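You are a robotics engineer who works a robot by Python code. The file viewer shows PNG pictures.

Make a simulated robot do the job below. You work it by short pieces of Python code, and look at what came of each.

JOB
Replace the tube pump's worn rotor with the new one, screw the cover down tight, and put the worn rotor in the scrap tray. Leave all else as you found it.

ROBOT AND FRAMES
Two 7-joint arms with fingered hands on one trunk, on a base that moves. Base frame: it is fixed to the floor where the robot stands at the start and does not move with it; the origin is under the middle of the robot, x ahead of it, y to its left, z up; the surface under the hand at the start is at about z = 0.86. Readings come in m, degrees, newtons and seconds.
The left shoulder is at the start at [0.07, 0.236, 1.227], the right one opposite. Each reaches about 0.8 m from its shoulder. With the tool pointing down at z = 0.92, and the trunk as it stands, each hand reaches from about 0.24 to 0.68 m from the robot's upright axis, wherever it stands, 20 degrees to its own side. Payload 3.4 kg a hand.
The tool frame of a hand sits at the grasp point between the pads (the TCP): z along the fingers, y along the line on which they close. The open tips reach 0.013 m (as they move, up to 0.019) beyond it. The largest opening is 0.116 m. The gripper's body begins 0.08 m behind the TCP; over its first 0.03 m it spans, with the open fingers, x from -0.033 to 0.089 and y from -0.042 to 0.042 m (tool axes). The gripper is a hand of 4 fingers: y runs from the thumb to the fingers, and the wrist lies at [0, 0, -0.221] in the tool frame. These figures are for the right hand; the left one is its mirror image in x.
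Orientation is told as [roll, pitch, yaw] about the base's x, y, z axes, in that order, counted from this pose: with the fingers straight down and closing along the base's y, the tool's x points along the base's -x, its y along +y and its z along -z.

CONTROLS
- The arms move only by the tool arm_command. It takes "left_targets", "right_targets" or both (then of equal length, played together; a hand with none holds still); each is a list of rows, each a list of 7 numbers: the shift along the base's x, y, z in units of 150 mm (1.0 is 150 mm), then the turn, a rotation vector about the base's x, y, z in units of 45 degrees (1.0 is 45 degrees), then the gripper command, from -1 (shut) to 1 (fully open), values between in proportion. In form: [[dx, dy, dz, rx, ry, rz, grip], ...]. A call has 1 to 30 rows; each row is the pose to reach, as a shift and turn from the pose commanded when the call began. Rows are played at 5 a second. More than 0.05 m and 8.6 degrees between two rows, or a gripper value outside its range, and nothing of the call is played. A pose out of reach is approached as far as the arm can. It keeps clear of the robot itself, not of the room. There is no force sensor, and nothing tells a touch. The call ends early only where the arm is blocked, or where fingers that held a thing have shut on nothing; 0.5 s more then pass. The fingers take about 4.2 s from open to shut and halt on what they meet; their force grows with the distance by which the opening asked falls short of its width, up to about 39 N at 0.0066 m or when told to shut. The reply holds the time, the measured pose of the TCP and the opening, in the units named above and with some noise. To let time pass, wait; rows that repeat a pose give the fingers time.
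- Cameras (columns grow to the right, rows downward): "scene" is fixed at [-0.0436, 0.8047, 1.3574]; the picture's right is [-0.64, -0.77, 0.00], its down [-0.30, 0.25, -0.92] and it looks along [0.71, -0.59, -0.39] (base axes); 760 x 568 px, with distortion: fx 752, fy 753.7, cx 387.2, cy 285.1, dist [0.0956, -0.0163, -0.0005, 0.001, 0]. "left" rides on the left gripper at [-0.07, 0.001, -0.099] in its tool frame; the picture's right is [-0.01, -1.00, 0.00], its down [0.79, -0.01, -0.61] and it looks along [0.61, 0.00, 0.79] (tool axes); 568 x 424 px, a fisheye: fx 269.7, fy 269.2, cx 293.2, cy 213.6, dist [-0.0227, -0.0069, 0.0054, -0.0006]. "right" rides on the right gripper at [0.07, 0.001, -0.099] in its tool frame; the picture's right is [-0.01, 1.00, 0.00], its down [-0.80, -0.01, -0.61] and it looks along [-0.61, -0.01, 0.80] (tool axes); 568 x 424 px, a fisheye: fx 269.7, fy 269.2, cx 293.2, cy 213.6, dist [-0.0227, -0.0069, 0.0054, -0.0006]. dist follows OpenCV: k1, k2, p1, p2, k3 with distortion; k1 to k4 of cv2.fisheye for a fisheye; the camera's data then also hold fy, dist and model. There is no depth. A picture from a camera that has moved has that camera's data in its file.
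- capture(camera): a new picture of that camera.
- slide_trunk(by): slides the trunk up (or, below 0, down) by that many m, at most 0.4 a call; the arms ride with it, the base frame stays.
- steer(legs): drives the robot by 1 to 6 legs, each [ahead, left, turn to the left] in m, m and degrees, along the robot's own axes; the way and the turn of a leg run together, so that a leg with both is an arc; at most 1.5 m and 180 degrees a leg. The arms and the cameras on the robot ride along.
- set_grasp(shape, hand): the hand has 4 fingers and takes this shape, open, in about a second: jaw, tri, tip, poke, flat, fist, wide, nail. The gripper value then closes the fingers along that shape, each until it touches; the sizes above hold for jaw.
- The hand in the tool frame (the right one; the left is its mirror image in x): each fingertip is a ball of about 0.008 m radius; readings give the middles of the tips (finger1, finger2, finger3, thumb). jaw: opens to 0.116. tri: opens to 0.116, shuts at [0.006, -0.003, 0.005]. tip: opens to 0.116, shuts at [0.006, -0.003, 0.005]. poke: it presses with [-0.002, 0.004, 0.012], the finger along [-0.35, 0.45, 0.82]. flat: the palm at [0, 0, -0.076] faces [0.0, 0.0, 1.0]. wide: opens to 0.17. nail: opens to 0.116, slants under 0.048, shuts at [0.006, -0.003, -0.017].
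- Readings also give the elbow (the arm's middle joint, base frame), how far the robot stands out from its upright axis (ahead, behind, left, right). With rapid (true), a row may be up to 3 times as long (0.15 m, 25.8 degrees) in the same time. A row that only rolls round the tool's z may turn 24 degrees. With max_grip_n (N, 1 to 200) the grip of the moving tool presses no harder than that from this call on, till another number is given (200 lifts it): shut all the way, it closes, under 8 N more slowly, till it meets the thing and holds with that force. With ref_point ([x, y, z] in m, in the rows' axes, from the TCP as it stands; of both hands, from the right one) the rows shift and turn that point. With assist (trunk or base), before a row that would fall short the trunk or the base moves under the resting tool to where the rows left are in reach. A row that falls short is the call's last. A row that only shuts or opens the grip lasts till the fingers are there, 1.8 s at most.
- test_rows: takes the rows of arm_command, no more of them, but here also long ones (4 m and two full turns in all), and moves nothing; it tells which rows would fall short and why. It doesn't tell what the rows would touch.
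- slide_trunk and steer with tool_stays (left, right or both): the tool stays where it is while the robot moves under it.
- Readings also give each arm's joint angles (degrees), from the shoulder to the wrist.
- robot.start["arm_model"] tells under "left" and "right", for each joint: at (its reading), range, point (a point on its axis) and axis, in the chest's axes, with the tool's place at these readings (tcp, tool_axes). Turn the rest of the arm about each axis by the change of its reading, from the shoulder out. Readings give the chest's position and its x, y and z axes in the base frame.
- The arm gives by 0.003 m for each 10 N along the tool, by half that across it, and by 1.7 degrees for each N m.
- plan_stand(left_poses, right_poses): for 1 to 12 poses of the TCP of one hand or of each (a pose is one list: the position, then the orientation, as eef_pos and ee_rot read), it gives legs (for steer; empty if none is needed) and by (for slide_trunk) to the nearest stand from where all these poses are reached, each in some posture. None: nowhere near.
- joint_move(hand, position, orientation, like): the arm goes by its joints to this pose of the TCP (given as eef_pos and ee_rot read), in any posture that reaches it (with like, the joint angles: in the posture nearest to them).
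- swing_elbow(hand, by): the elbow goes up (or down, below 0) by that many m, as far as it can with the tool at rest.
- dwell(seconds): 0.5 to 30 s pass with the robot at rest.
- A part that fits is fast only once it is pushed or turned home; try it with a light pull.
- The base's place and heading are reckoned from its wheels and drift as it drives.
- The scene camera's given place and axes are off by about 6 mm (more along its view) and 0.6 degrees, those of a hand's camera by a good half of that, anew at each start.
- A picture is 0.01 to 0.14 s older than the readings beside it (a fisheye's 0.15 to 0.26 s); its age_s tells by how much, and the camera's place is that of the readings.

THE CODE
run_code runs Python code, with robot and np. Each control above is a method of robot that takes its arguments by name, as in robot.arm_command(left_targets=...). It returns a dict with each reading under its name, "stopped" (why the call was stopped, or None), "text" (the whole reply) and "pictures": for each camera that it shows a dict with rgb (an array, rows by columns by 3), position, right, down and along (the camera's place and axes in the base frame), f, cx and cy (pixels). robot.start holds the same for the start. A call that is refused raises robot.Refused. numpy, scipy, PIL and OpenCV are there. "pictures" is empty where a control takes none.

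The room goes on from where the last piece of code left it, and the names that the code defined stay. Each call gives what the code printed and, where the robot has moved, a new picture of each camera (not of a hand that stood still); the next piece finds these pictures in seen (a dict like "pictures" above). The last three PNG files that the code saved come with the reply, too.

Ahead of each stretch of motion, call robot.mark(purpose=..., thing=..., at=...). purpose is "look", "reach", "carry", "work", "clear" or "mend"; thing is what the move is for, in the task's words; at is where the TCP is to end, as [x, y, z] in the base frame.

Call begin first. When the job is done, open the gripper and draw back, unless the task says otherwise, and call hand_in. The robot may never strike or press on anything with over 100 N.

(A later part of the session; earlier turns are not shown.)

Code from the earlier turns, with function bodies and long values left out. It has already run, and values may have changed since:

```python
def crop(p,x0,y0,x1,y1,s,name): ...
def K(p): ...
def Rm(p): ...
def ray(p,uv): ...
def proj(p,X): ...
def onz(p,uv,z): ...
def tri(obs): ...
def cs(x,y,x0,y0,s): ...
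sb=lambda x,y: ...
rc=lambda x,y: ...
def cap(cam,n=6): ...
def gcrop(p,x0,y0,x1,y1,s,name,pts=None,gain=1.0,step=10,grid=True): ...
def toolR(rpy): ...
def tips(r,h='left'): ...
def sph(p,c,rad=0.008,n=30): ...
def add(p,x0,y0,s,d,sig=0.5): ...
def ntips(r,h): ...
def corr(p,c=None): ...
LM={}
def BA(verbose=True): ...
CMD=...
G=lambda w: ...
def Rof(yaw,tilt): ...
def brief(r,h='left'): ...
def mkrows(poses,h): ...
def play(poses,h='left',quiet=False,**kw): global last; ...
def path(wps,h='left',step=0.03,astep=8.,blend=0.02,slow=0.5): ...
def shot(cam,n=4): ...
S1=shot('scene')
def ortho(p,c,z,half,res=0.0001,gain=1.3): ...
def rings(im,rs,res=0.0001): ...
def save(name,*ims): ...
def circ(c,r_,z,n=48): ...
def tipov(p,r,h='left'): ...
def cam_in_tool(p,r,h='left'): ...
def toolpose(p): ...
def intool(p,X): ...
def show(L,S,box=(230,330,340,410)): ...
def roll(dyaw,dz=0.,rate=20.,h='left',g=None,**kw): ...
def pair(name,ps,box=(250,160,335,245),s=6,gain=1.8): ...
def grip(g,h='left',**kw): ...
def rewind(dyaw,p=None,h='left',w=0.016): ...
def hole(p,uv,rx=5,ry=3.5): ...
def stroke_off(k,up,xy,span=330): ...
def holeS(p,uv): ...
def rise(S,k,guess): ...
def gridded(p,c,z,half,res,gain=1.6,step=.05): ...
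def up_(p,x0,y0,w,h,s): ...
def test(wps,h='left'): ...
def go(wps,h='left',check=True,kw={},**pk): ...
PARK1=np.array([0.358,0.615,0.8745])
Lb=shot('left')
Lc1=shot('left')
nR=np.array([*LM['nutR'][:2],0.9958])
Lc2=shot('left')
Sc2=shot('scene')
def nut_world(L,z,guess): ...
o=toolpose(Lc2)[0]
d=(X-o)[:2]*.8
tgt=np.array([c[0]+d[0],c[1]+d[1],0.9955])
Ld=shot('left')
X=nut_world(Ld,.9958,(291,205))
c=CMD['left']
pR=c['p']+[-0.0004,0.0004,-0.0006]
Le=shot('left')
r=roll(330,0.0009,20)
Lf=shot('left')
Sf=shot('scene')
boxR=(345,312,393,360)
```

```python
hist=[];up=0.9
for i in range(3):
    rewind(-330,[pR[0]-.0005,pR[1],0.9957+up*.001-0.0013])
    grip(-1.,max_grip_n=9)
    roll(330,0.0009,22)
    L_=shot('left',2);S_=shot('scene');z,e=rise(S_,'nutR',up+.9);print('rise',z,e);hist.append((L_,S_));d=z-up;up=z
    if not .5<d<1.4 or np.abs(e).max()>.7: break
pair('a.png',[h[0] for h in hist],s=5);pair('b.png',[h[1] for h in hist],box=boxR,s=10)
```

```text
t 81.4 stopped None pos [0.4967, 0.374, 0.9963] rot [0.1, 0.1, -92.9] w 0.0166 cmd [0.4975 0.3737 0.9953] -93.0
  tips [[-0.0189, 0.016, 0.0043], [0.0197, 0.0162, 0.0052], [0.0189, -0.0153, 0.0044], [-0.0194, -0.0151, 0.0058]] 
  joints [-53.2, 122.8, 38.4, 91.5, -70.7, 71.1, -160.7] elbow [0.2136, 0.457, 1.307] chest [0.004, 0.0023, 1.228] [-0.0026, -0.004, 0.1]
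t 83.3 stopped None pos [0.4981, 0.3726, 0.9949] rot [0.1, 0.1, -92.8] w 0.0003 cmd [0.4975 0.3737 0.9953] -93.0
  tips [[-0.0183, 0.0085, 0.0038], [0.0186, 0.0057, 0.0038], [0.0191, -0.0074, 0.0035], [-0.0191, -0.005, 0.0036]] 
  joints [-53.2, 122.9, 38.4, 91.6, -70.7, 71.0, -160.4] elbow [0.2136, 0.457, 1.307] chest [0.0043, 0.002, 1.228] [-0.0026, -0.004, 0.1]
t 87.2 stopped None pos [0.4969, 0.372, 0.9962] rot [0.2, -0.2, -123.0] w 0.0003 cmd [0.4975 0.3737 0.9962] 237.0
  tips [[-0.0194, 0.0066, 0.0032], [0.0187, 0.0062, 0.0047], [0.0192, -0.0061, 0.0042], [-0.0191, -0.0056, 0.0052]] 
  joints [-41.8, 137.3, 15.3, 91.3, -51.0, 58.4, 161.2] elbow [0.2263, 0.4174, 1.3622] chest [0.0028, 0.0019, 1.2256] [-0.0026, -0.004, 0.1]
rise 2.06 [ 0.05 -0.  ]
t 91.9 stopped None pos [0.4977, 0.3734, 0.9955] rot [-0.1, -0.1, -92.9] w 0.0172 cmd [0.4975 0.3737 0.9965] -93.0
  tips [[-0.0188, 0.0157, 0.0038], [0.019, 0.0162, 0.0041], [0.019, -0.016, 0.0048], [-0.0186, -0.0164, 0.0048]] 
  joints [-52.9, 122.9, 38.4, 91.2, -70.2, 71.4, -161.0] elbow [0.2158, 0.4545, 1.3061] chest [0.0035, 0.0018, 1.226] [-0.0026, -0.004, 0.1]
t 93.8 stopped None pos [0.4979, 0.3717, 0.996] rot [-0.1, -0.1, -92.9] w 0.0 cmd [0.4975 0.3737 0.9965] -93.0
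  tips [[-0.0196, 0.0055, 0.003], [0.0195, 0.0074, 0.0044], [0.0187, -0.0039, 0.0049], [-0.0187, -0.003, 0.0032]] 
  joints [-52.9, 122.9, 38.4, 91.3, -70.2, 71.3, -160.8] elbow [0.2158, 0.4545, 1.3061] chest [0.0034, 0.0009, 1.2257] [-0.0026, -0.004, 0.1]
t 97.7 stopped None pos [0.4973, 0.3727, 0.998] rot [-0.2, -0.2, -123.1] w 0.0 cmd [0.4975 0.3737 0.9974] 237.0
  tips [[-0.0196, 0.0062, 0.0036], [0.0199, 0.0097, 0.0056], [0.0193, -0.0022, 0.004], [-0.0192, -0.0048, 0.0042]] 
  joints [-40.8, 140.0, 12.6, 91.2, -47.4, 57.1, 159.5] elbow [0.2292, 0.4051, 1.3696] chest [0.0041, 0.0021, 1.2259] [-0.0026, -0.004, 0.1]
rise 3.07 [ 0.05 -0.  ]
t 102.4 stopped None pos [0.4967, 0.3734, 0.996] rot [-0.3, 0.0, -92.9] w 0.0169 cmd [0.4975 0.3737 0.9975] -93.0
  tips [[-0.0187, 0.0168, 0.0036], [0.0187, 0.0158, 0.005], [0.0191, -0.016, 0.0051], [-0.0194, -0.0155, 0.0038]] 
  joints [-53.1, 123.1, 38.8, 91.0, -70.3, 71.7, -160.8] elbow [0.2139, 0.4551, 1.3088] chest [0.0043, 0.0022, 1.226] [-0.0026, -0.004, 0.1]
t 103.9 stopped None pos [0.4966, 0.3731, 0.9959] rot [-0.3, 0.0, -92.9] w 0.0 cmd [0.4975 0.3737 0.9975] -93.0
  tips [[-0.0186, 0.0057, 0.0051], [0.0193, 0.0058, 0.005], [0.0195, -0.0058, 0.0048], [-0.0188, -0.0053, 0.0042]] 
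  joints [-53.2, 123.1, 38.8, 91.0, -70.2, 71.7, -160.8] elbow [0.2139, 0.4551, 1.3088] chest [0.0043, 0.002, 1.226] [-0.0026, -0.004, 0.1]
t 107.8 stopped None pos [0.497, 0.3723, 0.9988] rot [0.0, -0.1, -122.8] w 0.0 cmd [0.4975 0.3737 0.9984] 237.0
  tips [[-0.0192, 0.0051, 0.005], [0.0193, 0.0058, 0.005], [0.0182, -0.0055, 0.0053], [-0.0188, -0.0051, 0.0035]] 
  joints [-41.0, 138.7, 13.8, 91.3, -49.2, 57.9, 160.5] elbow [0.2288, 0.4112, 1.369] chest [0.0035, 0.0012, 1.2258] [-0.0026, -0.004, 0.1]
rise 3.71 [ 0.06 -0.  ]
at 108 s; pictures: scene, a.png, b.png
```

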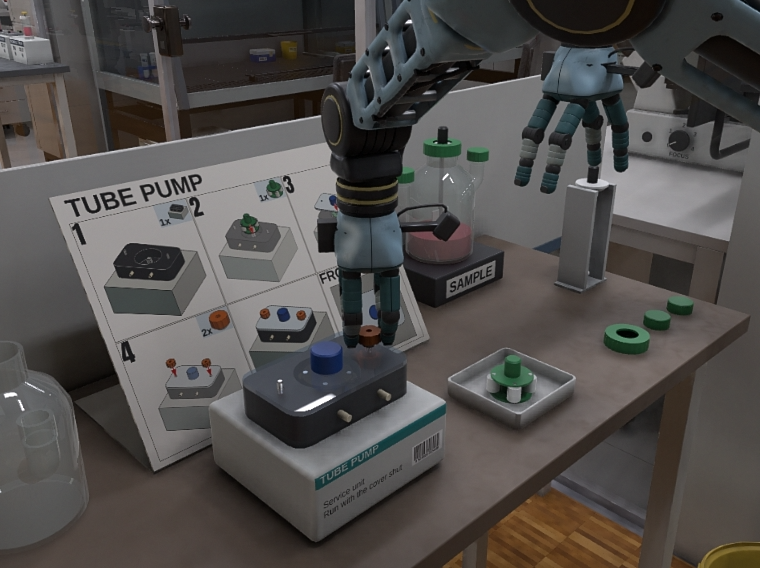

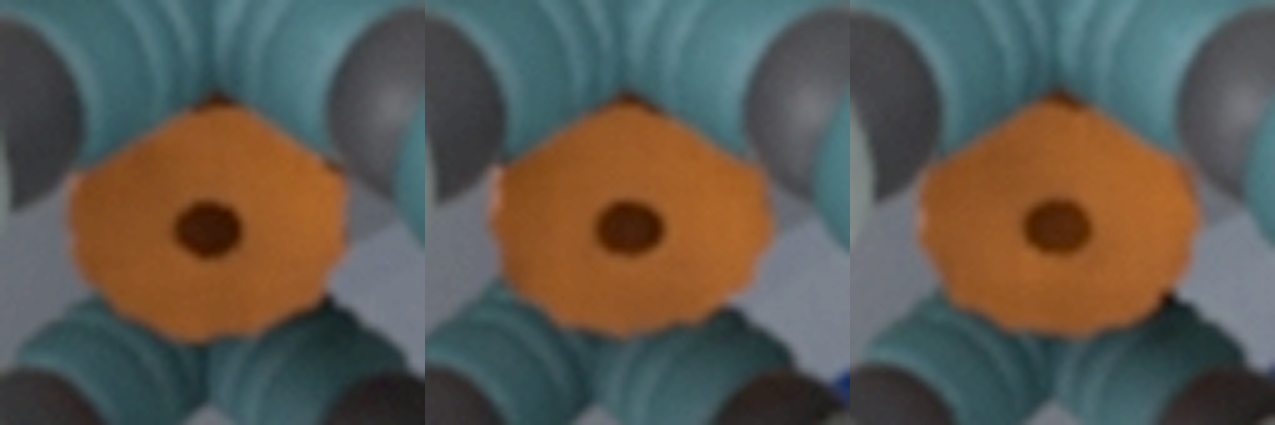

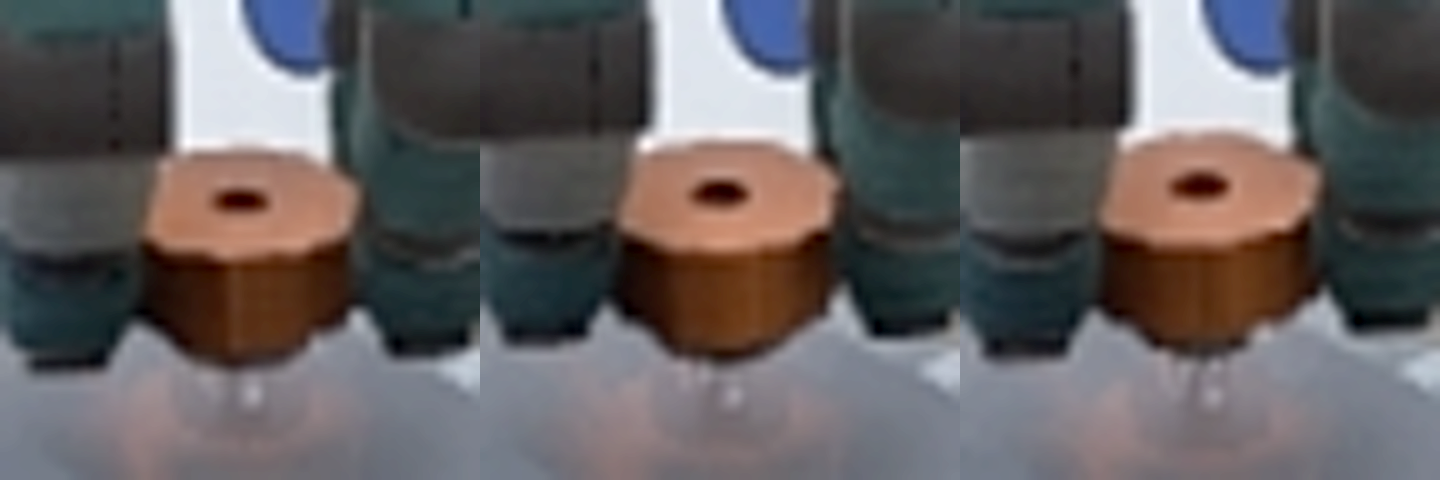

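```python
rewind(-310,[pR[0]-.0005,pR[1],0.9985])
grip(-1.,max_grip_n=9)
c=CMD['left'];span=260;n=13;w=np.ones(n);w[0]=w[-1]=.5;f=np.cumsum(w)/w.sum()
z=f*span/360*.001+np.clip((f-.7)/.3,0,1)*.003
r=play([(c['p']+[0,0,dz],c['yaw']+span*t,c['tilt'],-1.) for t,dz in zip(f,z)])
Lg=shot('left');Sg=shot('scene');print(rise(Sg,'nutR',6),hole(Lg,(291,205),9,8))
pair('a.png',[hist[-1][0],Lg],s=5);pair('b.png',[hist[-1][1],Sg],box=boxR,s=10)
```

```text
t 112.3 stopped None pos [0.4968, 0.373, 0.9971] rot [-0.2, -0.2, -72.7] w 0.0165 cmd [0.4975 0.3737 0.9985] -73.0
  tips [[-0.0187, 0.016, 0.0054], [0.019, 0.0156, 0.004], [0.0182, -0.0155, 0.0043], [-0.0183, -0.0161, 0.0052]] 
  joints [-51.7, 123.8, 36.6, 91.3, -69.0, 70.6, -141.1] elbow [0.2138, 0.4546, 1.3137] chest [0.0031, 0.0021, 1.2283] [-0.0026, -0.004, 0.1]
t 114.0 stopped None pos [0.4973, 0.3726, 0.9967] rot [-0.2, -0.1, -72.6] w 0.001 cmd [0.4975 0.3737 0.9985] -73.0
  tips [[-0.0197, 0.0072, 0.0038], [0.0188, 0.0061, 0.0028], [0.0184, -0.006, 0.0045], [-0.0193, -0.0064, 0.0032]] 
  joints [-51.8, 123.8, 36.6, 91.3, -69.0, 70.5, -141.0] elbow [0.2138, 0.4546, 1.3137] chest [0.0036, 0.0019, 1.2282] [-0.0026, -0.004, 0.1]
t 117.3 stopped None pos [0.4974, 0.3719, 1.0017] rot [0.2, -0.1, -172.9] w 0.0 cmd [0.4975 0.3737 1.0022] 187.0
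  tips [[-0.019, 0.0039, 0.0028], [0.0185, 0.0064, 0.0029], [0.0184, -0.006, 0.0045], [-0.0193, -0.0064, 0.0042]] 
  joints [-41.9, 135.0, 18.3, 91.4, -53.9, 61.0, 112.8] elbow [0.2213, 0.4226, 1.3587] chest [0.0049, 0.0023, 1.2256] [-0.0026, -0.004, 0.1]
(2.21, array([-2.8 ,  0.04])) [290.1352 203.7679]
at 117 s; pictures: scene, left, a.png, b.png
```

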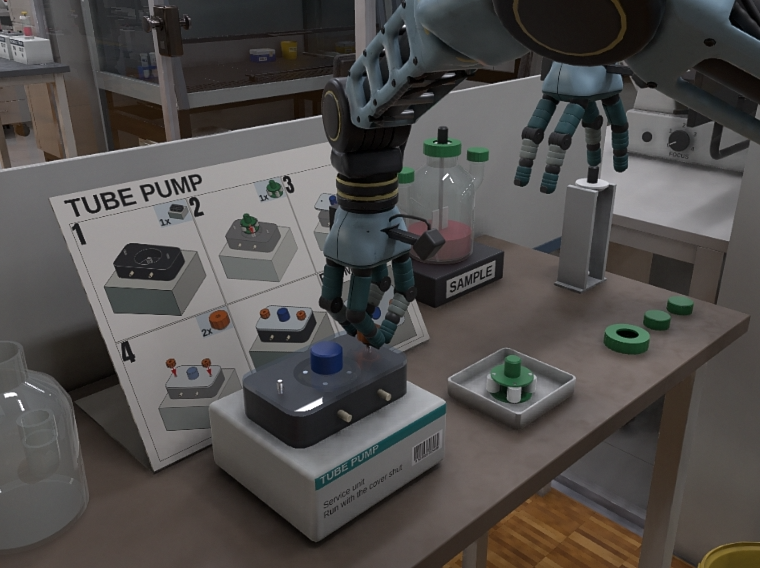

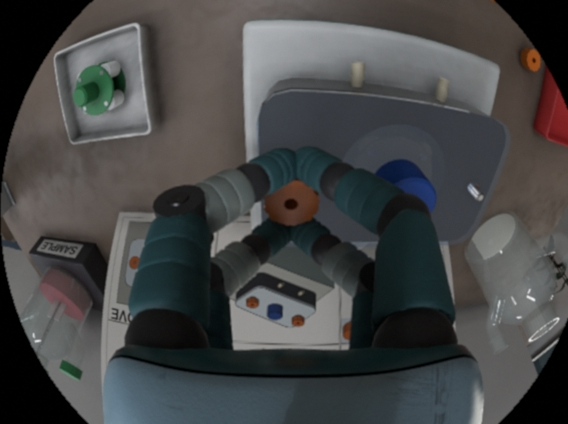

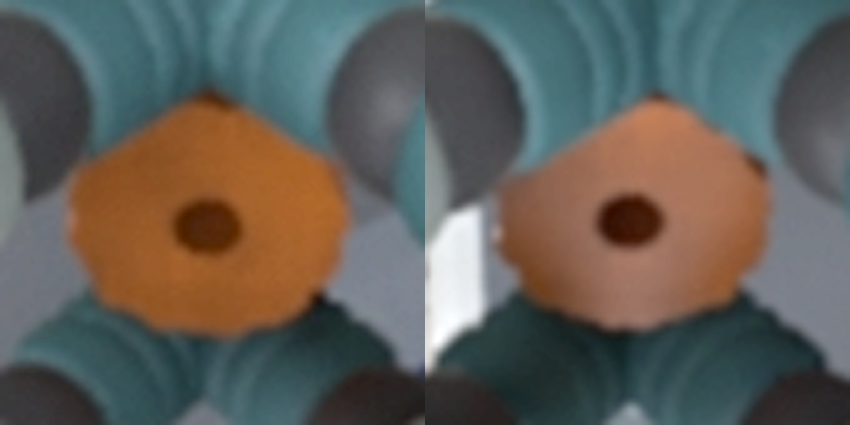

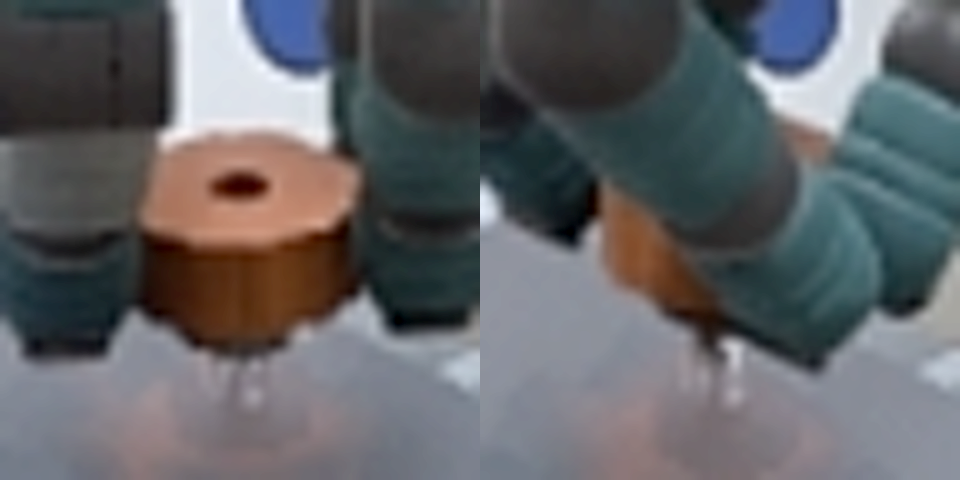

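```python
c=CMD['left']
r=play([(c['p']+[0,0,dz],c['yaw']+dy,c['tilt'],-1.) for dy,dz in[(8,.0005),(16,.001),(24,.002),(32,.004),(38,.007)]])
Lh=shot('left');Sh=shot('scene');print(hole(Lh,(291,205),9,8))
pair('a.png',[Lg,Lh],s=5);pair('b.png',[Sg,Sh],box=boxR,s=10)
```

```text
t 118.9 stopped None pos [0.4973, 0.3733, 1.0089] rot [0.1, -0.1, -135.0] w 0.0 cmd [0.4975 0.3737 1.0092] 225.0
  tips [[-0.0187, 0.0052, 0.0037], [0.0185, 0.0064, 0.0029], [0.0184, -0.006, 0.0045], [-0.0186, -0.007, 0.005]] 
  joints [-40.3, 136.6, 16.3, 91.3, -51.5, 60.7, 149.5] elbow [0.2235, 0.4224, 1.3617] chest [0.0048, 0.0023, 1.2253] [-0.0026, -0.004, 0.1]
[290.4206 203.0427]
at 119 s; pictures: scene, left, a.png, b.png
```

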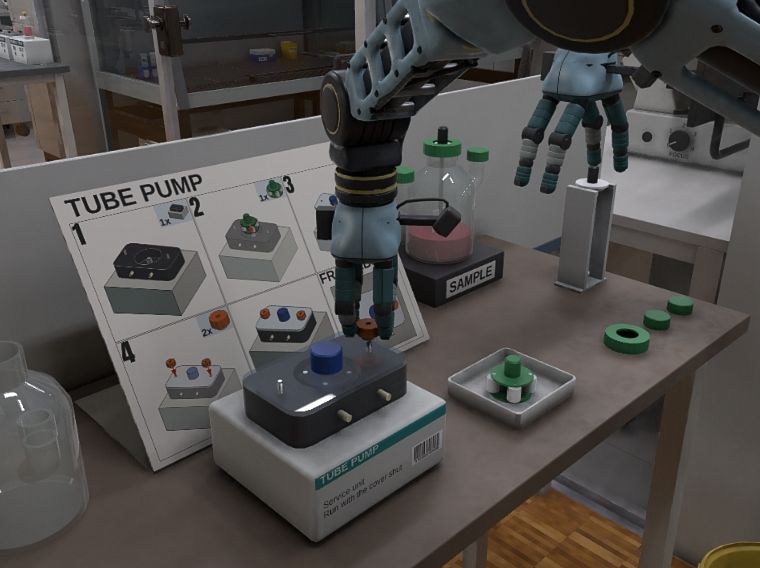

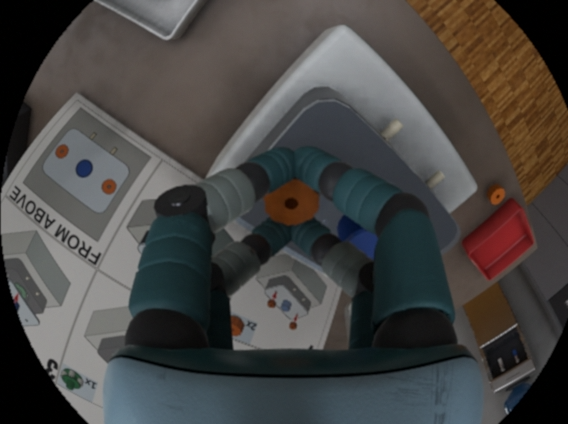

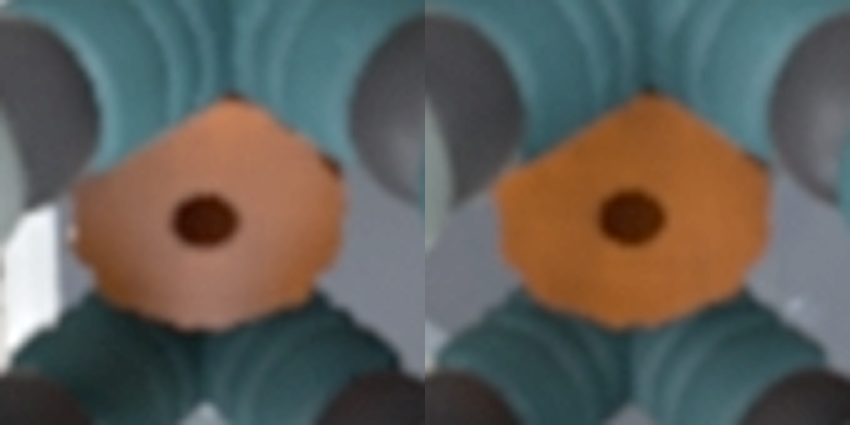

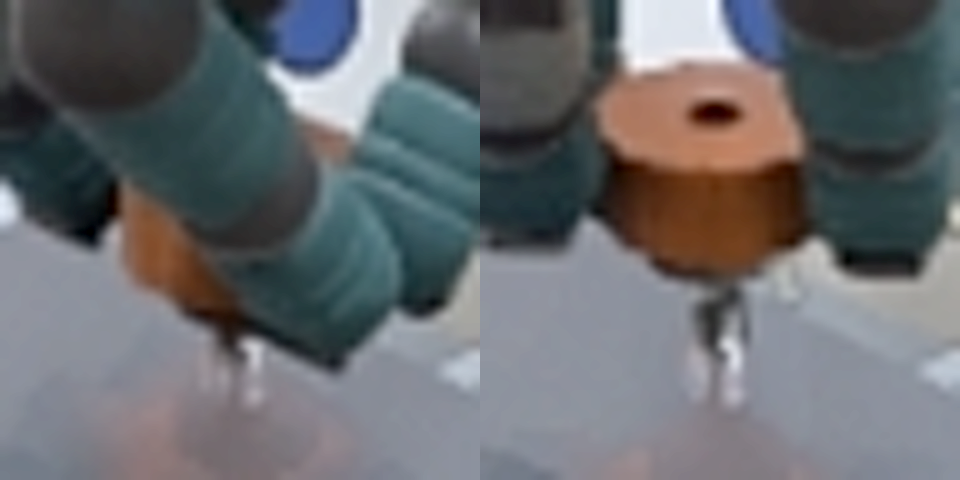

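```python
PARK2=np.array([0.362,0.552,0.8762])
robot.mark(purpose='carry',thing='right thumb nut',at=list(PARK2))
c=CMD['left']['p']
r=go([dict(p=c+[0,0,.028]),dict(p=[.37,.535,1.025],yaw=195),dict(p=PARK2+[0,0,.04],yaw=184.5),dict(p=PARK2)],step=.025,astep=8.4,blend=.025,slow=.3)
Li=shot('left');print(hole(Li,(292,205),10,8),toolpose(Li)[0])
pair('a.png',[Lh,Li],s=5)
```

```text
17 rows
t 123.1 stopped None pos [0.3624, 0.5487, 0.8752] rot [0.0, 0.0, -175.4] w 0.0 cmd [0.362  0.552  0.8762] 184.5
  tips [[-0.0187, 0.0052, 0.0037], [0.0185, 0.0064, 0.0029], [0.0184, -0.006, 0.0045], [-0.0187, -0.0065, 0.0045]] 
  joints [-2.6, 97.1, -27.0, 91.4, -82.8, 60.2, 92.5] elbow [0.0974, 0.5088, 1.2479] chest [0.0033, 0.0018, 1.2263] [-0.0026, -0.004, 0.1]
[290.5707 203.3714] [0.3636 0.5502 0.8755]
at 123 s; pictures: scene, left, a.png
```

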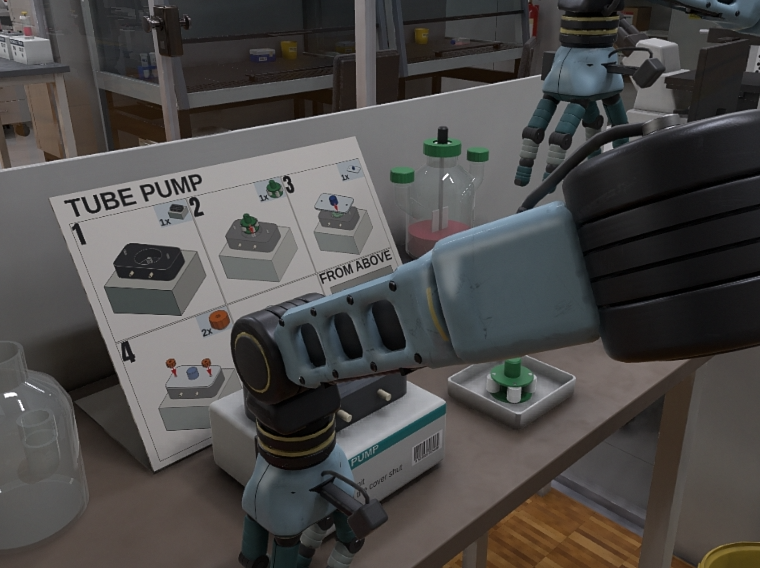

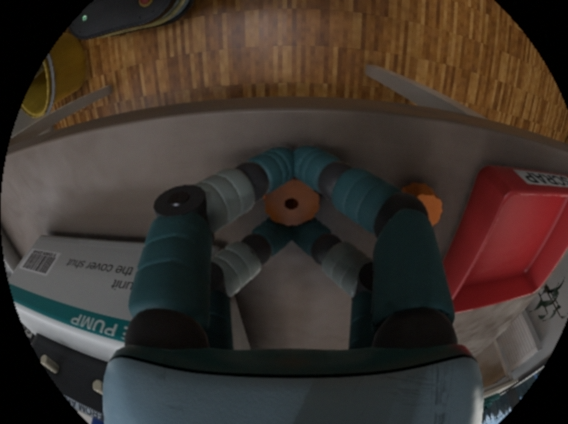

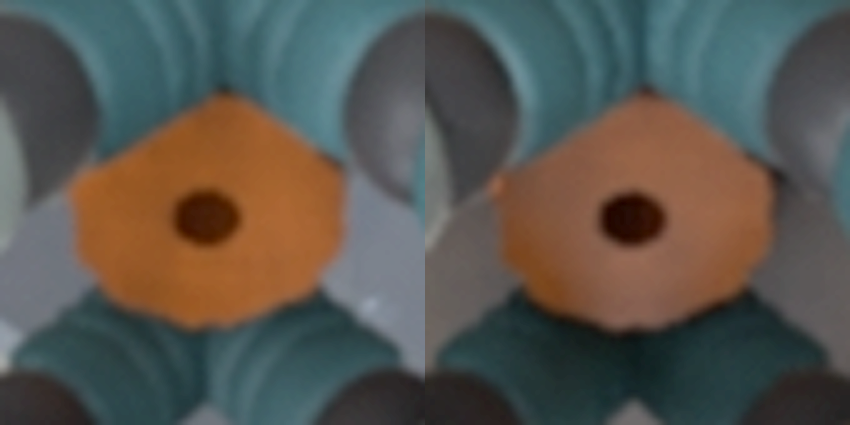

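```python
robot.mark(purpose='clear',thing='right thumb nut',at=list(PARK2))
r=grip(G(0.018),quiet=True);Lj=shot('left');print(hole(Lj,(292,205),10,8),nut_world(Lj,.874,(292,205)))
CEN=np.array([0.4921,0.4301])
robot.mark(purpose='reach',thing='pump cover',at=[*CEN,0.997])
r=go([dict(p=PARK2+[0,0,.03]),dict(p=[.37,.54,1.03],yaw=150,g=G(.03)),dict(p=[CEN[0]-.01,CEN[1]+.01,1.04],yaw=98),dict(p=[CEN[0]+.0005,CEN[1]+.001,1.025],yaw=94.5)],step=.028,astep=8.4,blend=.03,slow=.3)
Lk=shot('left');Sk=shot('scene');print(toolpose(Lk)[0])
pair('a.png',[Li,Lj],s=5)
stud={k:np.array([*LM[k][:2],.988]) for k in('nutL','nutR')}
gcrop(Lk,230,40,360,290,5,'b.png',np.vstack([proj(corr(Lk),circ(stud[k],.003,.988,12)) for k in stud]+[proj(corr(Lk),circ(CEN,.016,.999))]),gain=1.4)
```

```text
[290.0725 205.6983] [0.3645 0.5501 0.874 ]
14 rows
t 127.6 stopped None pos [0.4926, 0.4293, 1.0249] rot [0.1, -0.1, 94.5] w 0.0292 cmd [0.4926 0.4311 1.025 ] 94.5
  tips [[-0.0194, 0.0219, 0.0058], [0.0188, 0.023, 0.0051], [0.0189, -0.0229, 0.0048], [-0.0193, -0.0232, 0.005]] 
  joints [-41.2, 124.5, 23.9, 86.1, -61.9, 71.3, 15.0] elbow [0.1987, 0.4562, 1.3319] chest [0.0037, 0.002, 1.2259] [-0.0026, -0.004, 0.1]
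[0.4926 0.4297 1.0258]
at 128 s; pictures: scene, left, a.png, b.png
```

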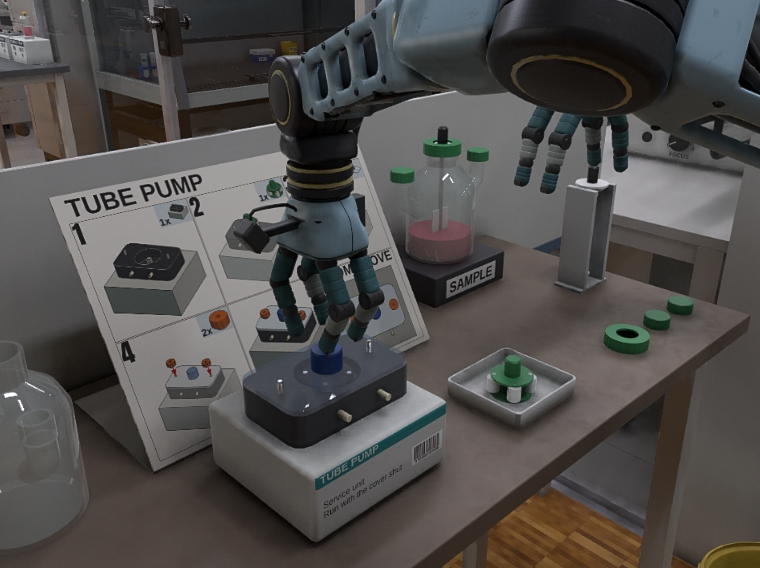

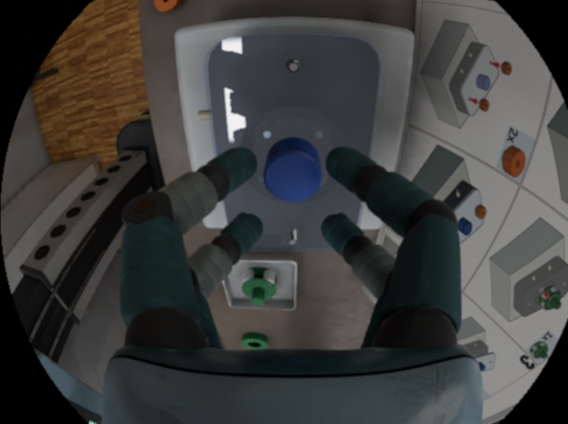

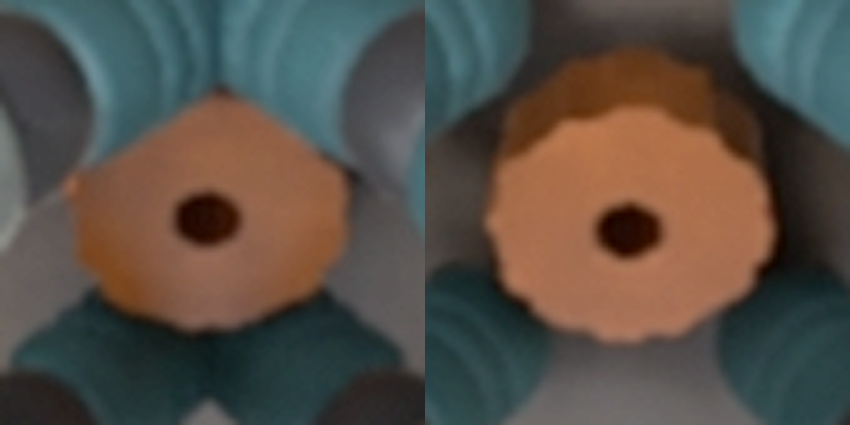

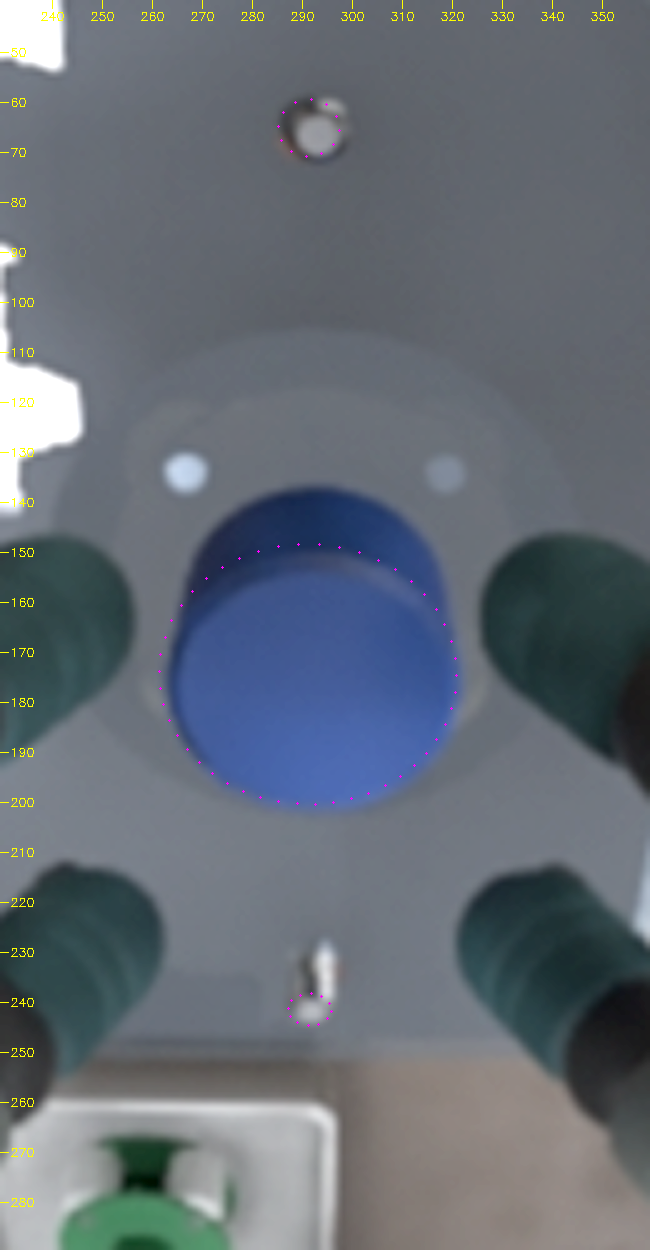

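```python
c=CMD['left']['p']
ps=path([dict(p=[c[0]+.0002,c[1],0.9965],g=G(.025))],step=.012,slow=.3)
r=play(ps+[(*ps[-1][:3],-1.)],max_grip_n=14)
Lm=shot('left',6);Sm=shot('scene',6);print(toolpose(Lm)[0])
gcrop(Lm,230,40,360,300,5,'b.png',np.vstack([proj(corr(Lm),circ(stud[k],.003,.988,12)) for k in stud]+[proj(corr(Lm),circ(CEN,.016,.999))]),gain=1.4)
CP=np.array([0.487,0.594,0.880])
for y in(4.5,184.5):
    ps=path([dict(p=CMD['left']['p']+[0,0,.04]),dict(p=[CP[0],CP[1],1.03],yaw=y),dict(p=CP)],step=.02)
    idx=np.unique(np.linspace(0,len(ps)-1,min(30,len(ps))).round().astype(int))
    print(y,robot.test_rows(left_targets=mkrows([ps[i] for i in idx],'left'))['text'])
```

```text
t 130.3 stopped None pos [0.4932, 0.4301, 0.995] rot [0.0, 0.0, 94.5] w 0.005 cmd [0.4928 0.4311 0.9965] 94.5
  tips [[-0.0186, 0.0114, 0.0035], [0.0197, 0.0105, 0.0045], [0.0193, -0.0103, 0.0045], [-0.0195, -0.0071, 0.0027]] 
  joints [-45.1, 124.7, 23.5, 85.8, -62.2, 67.0, 15.0] elbow [0.2049, 0.4559, 1.323] chest [0.0035, 0.002, 1.2259] [-0.0026, -0.004, 0.1]
[0.4936 0.43   0.9959]
4.5 left hand would fall short: row 19, 20, 21 (row 19: joint 1 at its end (1 is at the shoulder); short by 0.018 m and 0.0 degrees; another posture of the arm reaches the last pose; with assist the robot looks for a place from which the rows are in reach)
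left fingertips at the last pose, as now bent (base frame): [[0.505, 0.605, 0.876], [0.467, 0.602, 0.876], [0.469, 0.582, 0.876], [0.507, 0.589, 0.877]]
184.5 left hand would fall short: row 19, 20, 21 (row 19: joint 1 at its end (1 is at the shoulder); short by 0.018 m and 0.0 degrees; another posture of the arm reaches the last pose; with assist the robot looks for a place from which the rows are in reach)
left fingertips at the last pose, as now bent (base frame): [[0.469, 0.581, 0.876], [0.507, 0.584, 0.876], [0.505, 0.604, 0.876], [0.467, 0.597, 0.877]]
at 130 s; pictures: scene, left, b.png
```

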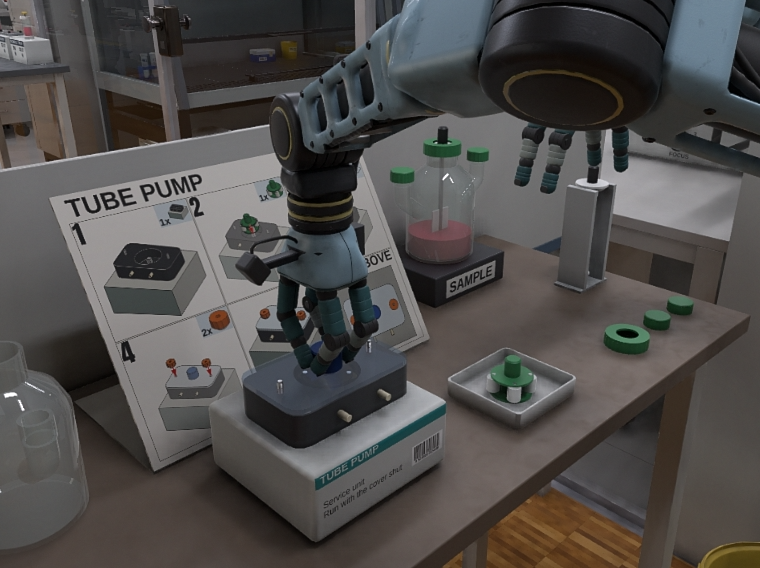

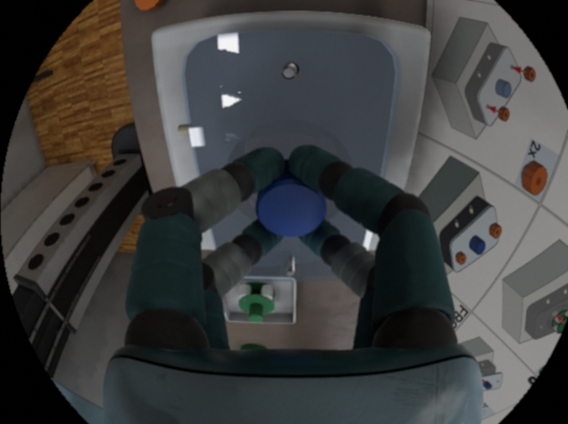

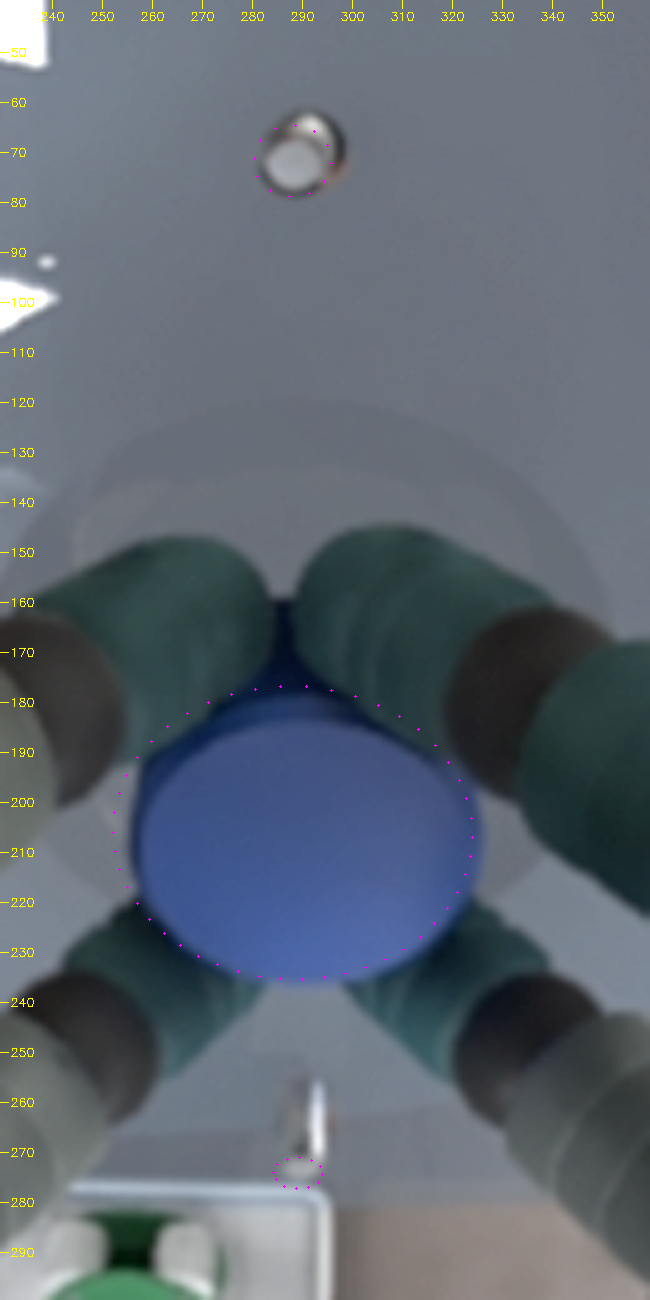

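```python
pair('a.png',[Sk,Sm],box=(235,320,415,455),s=4,gain=1.8)
pair('b.png',[Lk,Lm],box=(150,10,440,300),s=2.5,gain=1.5)
def tst(wps,**pk):
    ps=path(wps,**pk);idx=np.unique(np.linspace(0,len(ps)-1,min(30,len(ps))).round().astype(int))
    return robot.test_rows(left_targets=mkrows([ps[i] for i in idx],'left'))['text'].split('\n')[0]
c=CMD['left']['p']
for CP in([0.475,0.592,0.880],[0.468,0.588,0.880],[0.48,0.585,.88]):
    print(CP,tst([dict(p=c+[0,0,.04]),dict(p=[CP[0],CP[1],1.03],yaw=4.5),dict(p=CP)],step=.02))
CP=[0.487,0.594,0.880]
print(tst([dict(p=c+[0,0,.04]),dict(p=[.42,CP[1],1.02],yaw=4.5),dict(p=[.42,CP[1],.95]),dict(p=CP)],step=.02))
```

```text
[0.475, 0.592, 0.88] left hand would fall short: row 20, 21 (row 20: joint 1 at its end (1 is at the shoulder); short by 0.018 m and 0.0 degrees; another posture of the arm reaches the last pose; with assist the robot looks for a place from which the rows are in reach)
[0.468, 0.588, 0.88] left hand would fall short: row 20, 21 (row 20: joint 1 at its end (1 is at the shoulder); short by 0.004 m and 0.0 degrees; another posture of the arm reaches the last pose; with assist the robot looks for a place from which the rows are in reach)
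[0.48, 0.585, 0.88] left hand would fall short: row 20, 21 (row 20: joint 1 at its end (1 is at the shoulder); short by 0.018 m and 0.0 degrees; another posture of the arm reaches the last pose; with assist the robot looks for a place from which the rows are in reach)
left hand would fall short: row 21, 22 (row 21: joint 1 at its end (1 is at the shoulder); short by 0.017 m and 0.0 degrees; another posture of the arm reaches the last pose; with assist the robot looks for a place from which the rows are in reach)
at 130 s; pictures: scene, a.png, b.png
```

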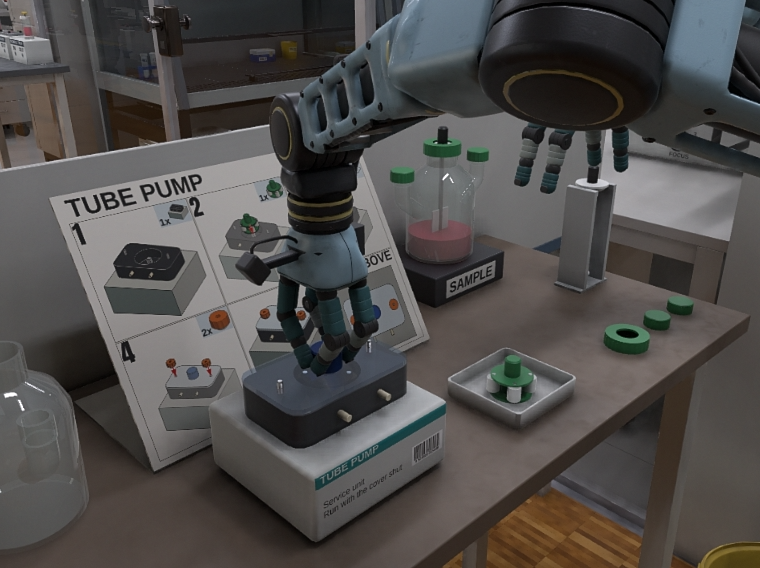

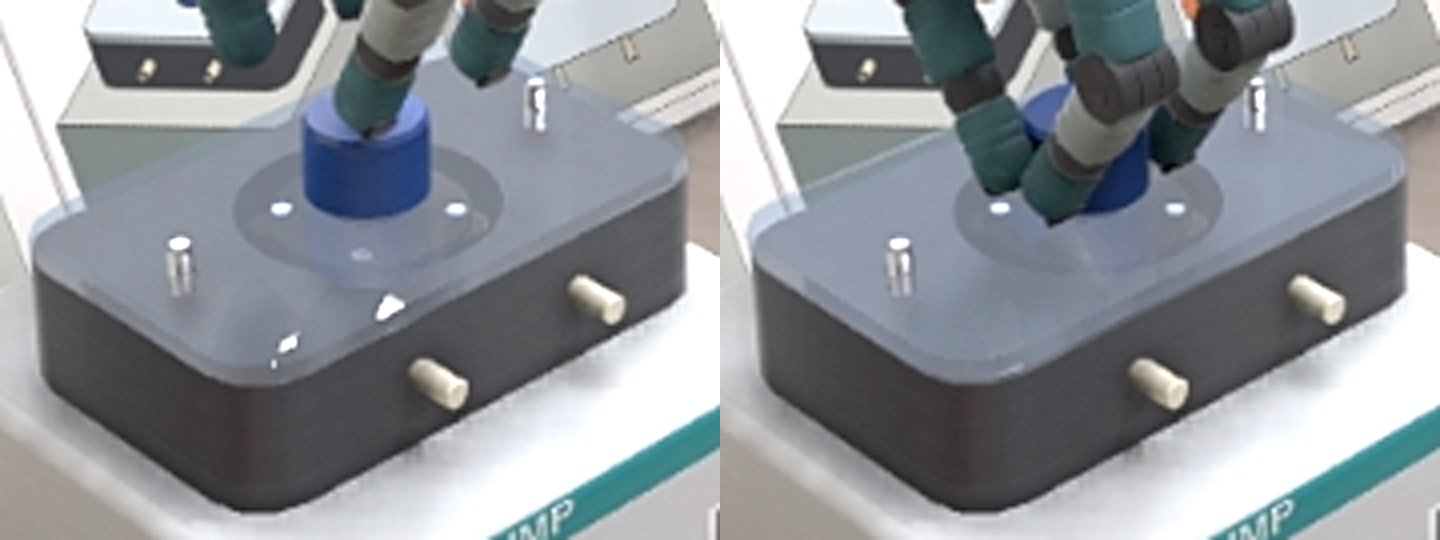

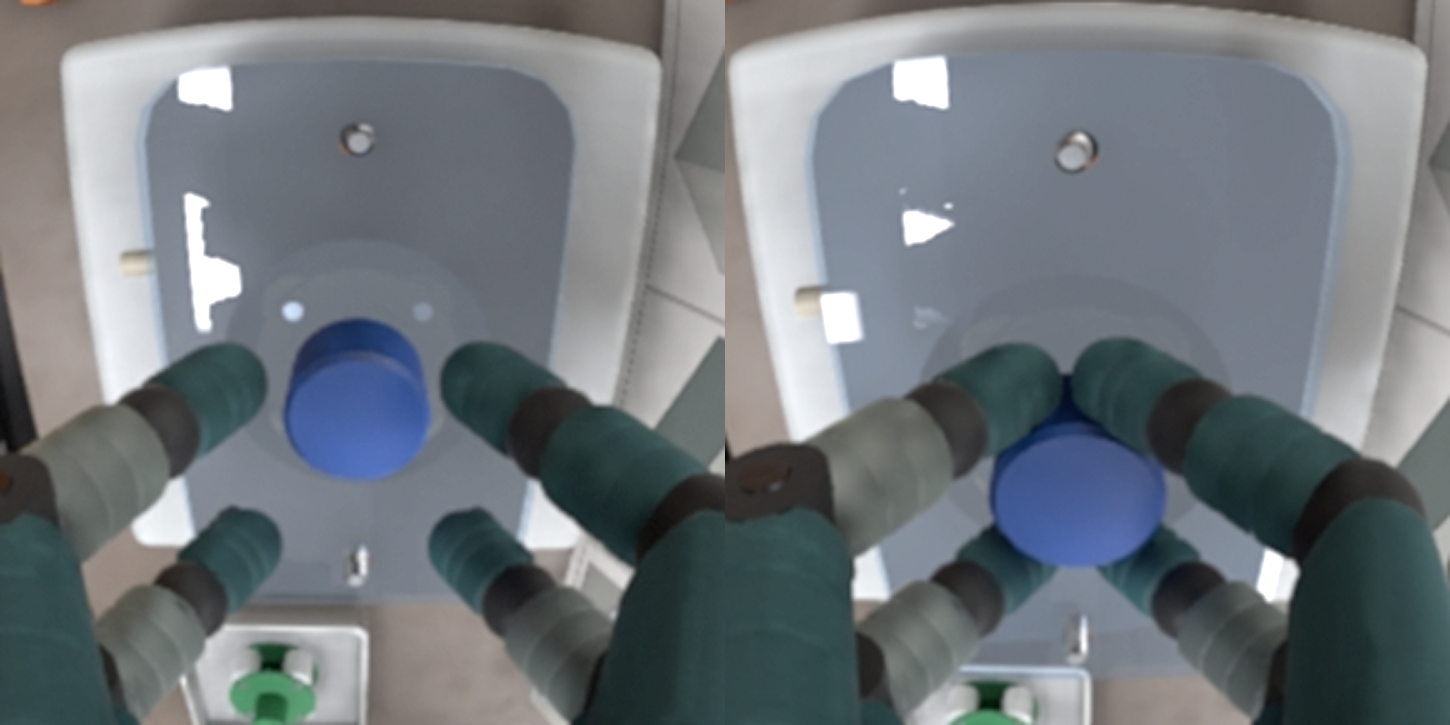

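```python
CP=np.array([0.484,0.592,0.880])
robot.mark(purpose='carry',thing='pump cover',at=list(CP))
c=CMD['left']['p'];cy=CMD['left']['yaw']
ps=[(c+[0,0,dz],cy,np.zeros(2),-1.) for dz in(.003,.008,.015,.024)]
sv=dict(CMD['left']);CMD['left']=dict(sv,p=c+[0,0,.024])
ps+=path([dict(p=c+[0,0,.042]),dict(p=[CP[0],CP[1],1.035],yaw=4.5),dict(p=[CP[0],CP[1],.965])],step=.02,blend=.014,slow=.5);CMD['left']=sv
r=play(ps)
Ln=shot('left',6);Sn=shot('scene',6);print(toolpose(Ln)[0])
gcrop(Sn,60,300,420,500,3,'a.png',gain=1.5,step=20)
```

```text
t 135.0 stopped None pos [0.4842, 0.5902, 0.9652] rot [-0.1, -0.1, 4.4] w 0.0033 cmd [0.484 0.592 0.965] 4.5
  tips [[-0.019, 0.0101, 0.0041], [0.0183, 0.0071, 0.0038], [0.0188, -0.0088, 0.003], [-0.0208, -0.0038, 0.0029]] 
  joints [-62.2, 120.9, 27.1, 52.8, -53.7, 70.1, -106.3] elbow [0.2175, 0.463, 1.2764] chest [0.0039, 0.0025, 1.2259] [-0.0026, -0.004, 0.1]
[0.4831 0.5912 0.9644]
at 135 s; pictures: scene, left, a.png
```

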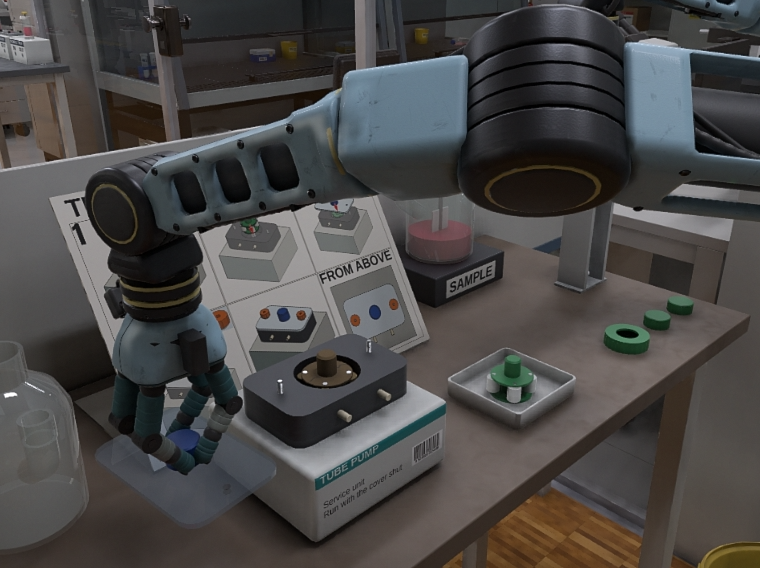

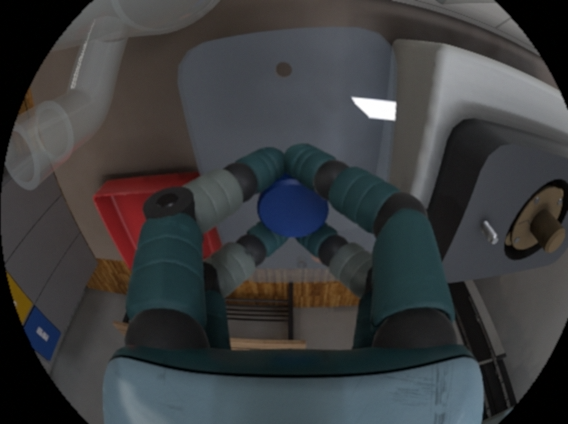

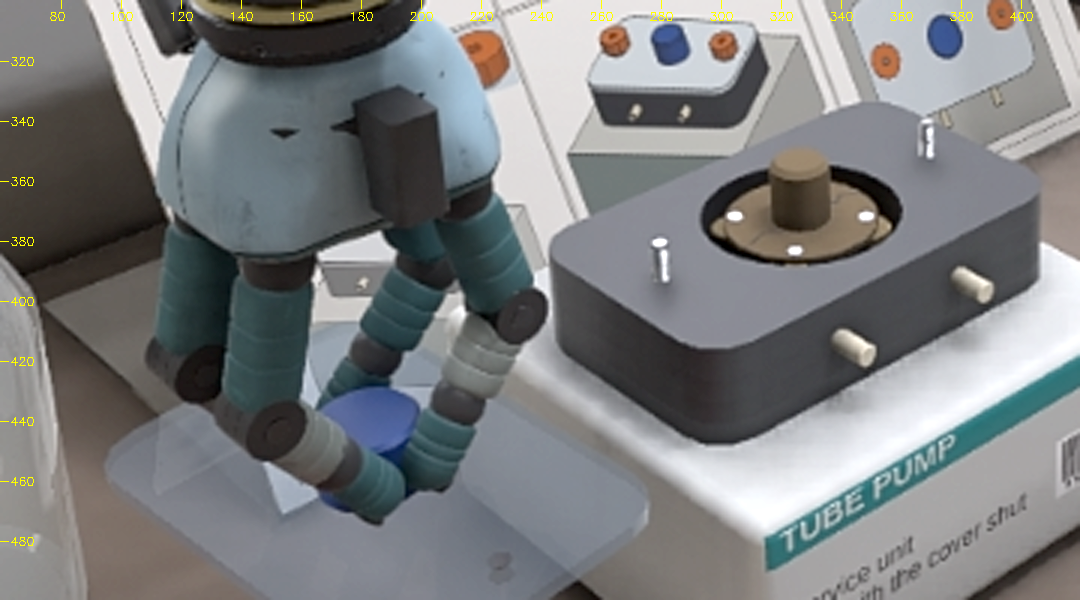

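```python
save('a.png',gridded(Ln,(.484,.59),.949,.11,.00032),gridded(Sn,(.484,.59),.949,.11,.00032))
gcrop(Sn,270,330,380,400,12,'b.png',gain=1.5)
```

```text
at 135 s; pictures: a.png, b.png
```

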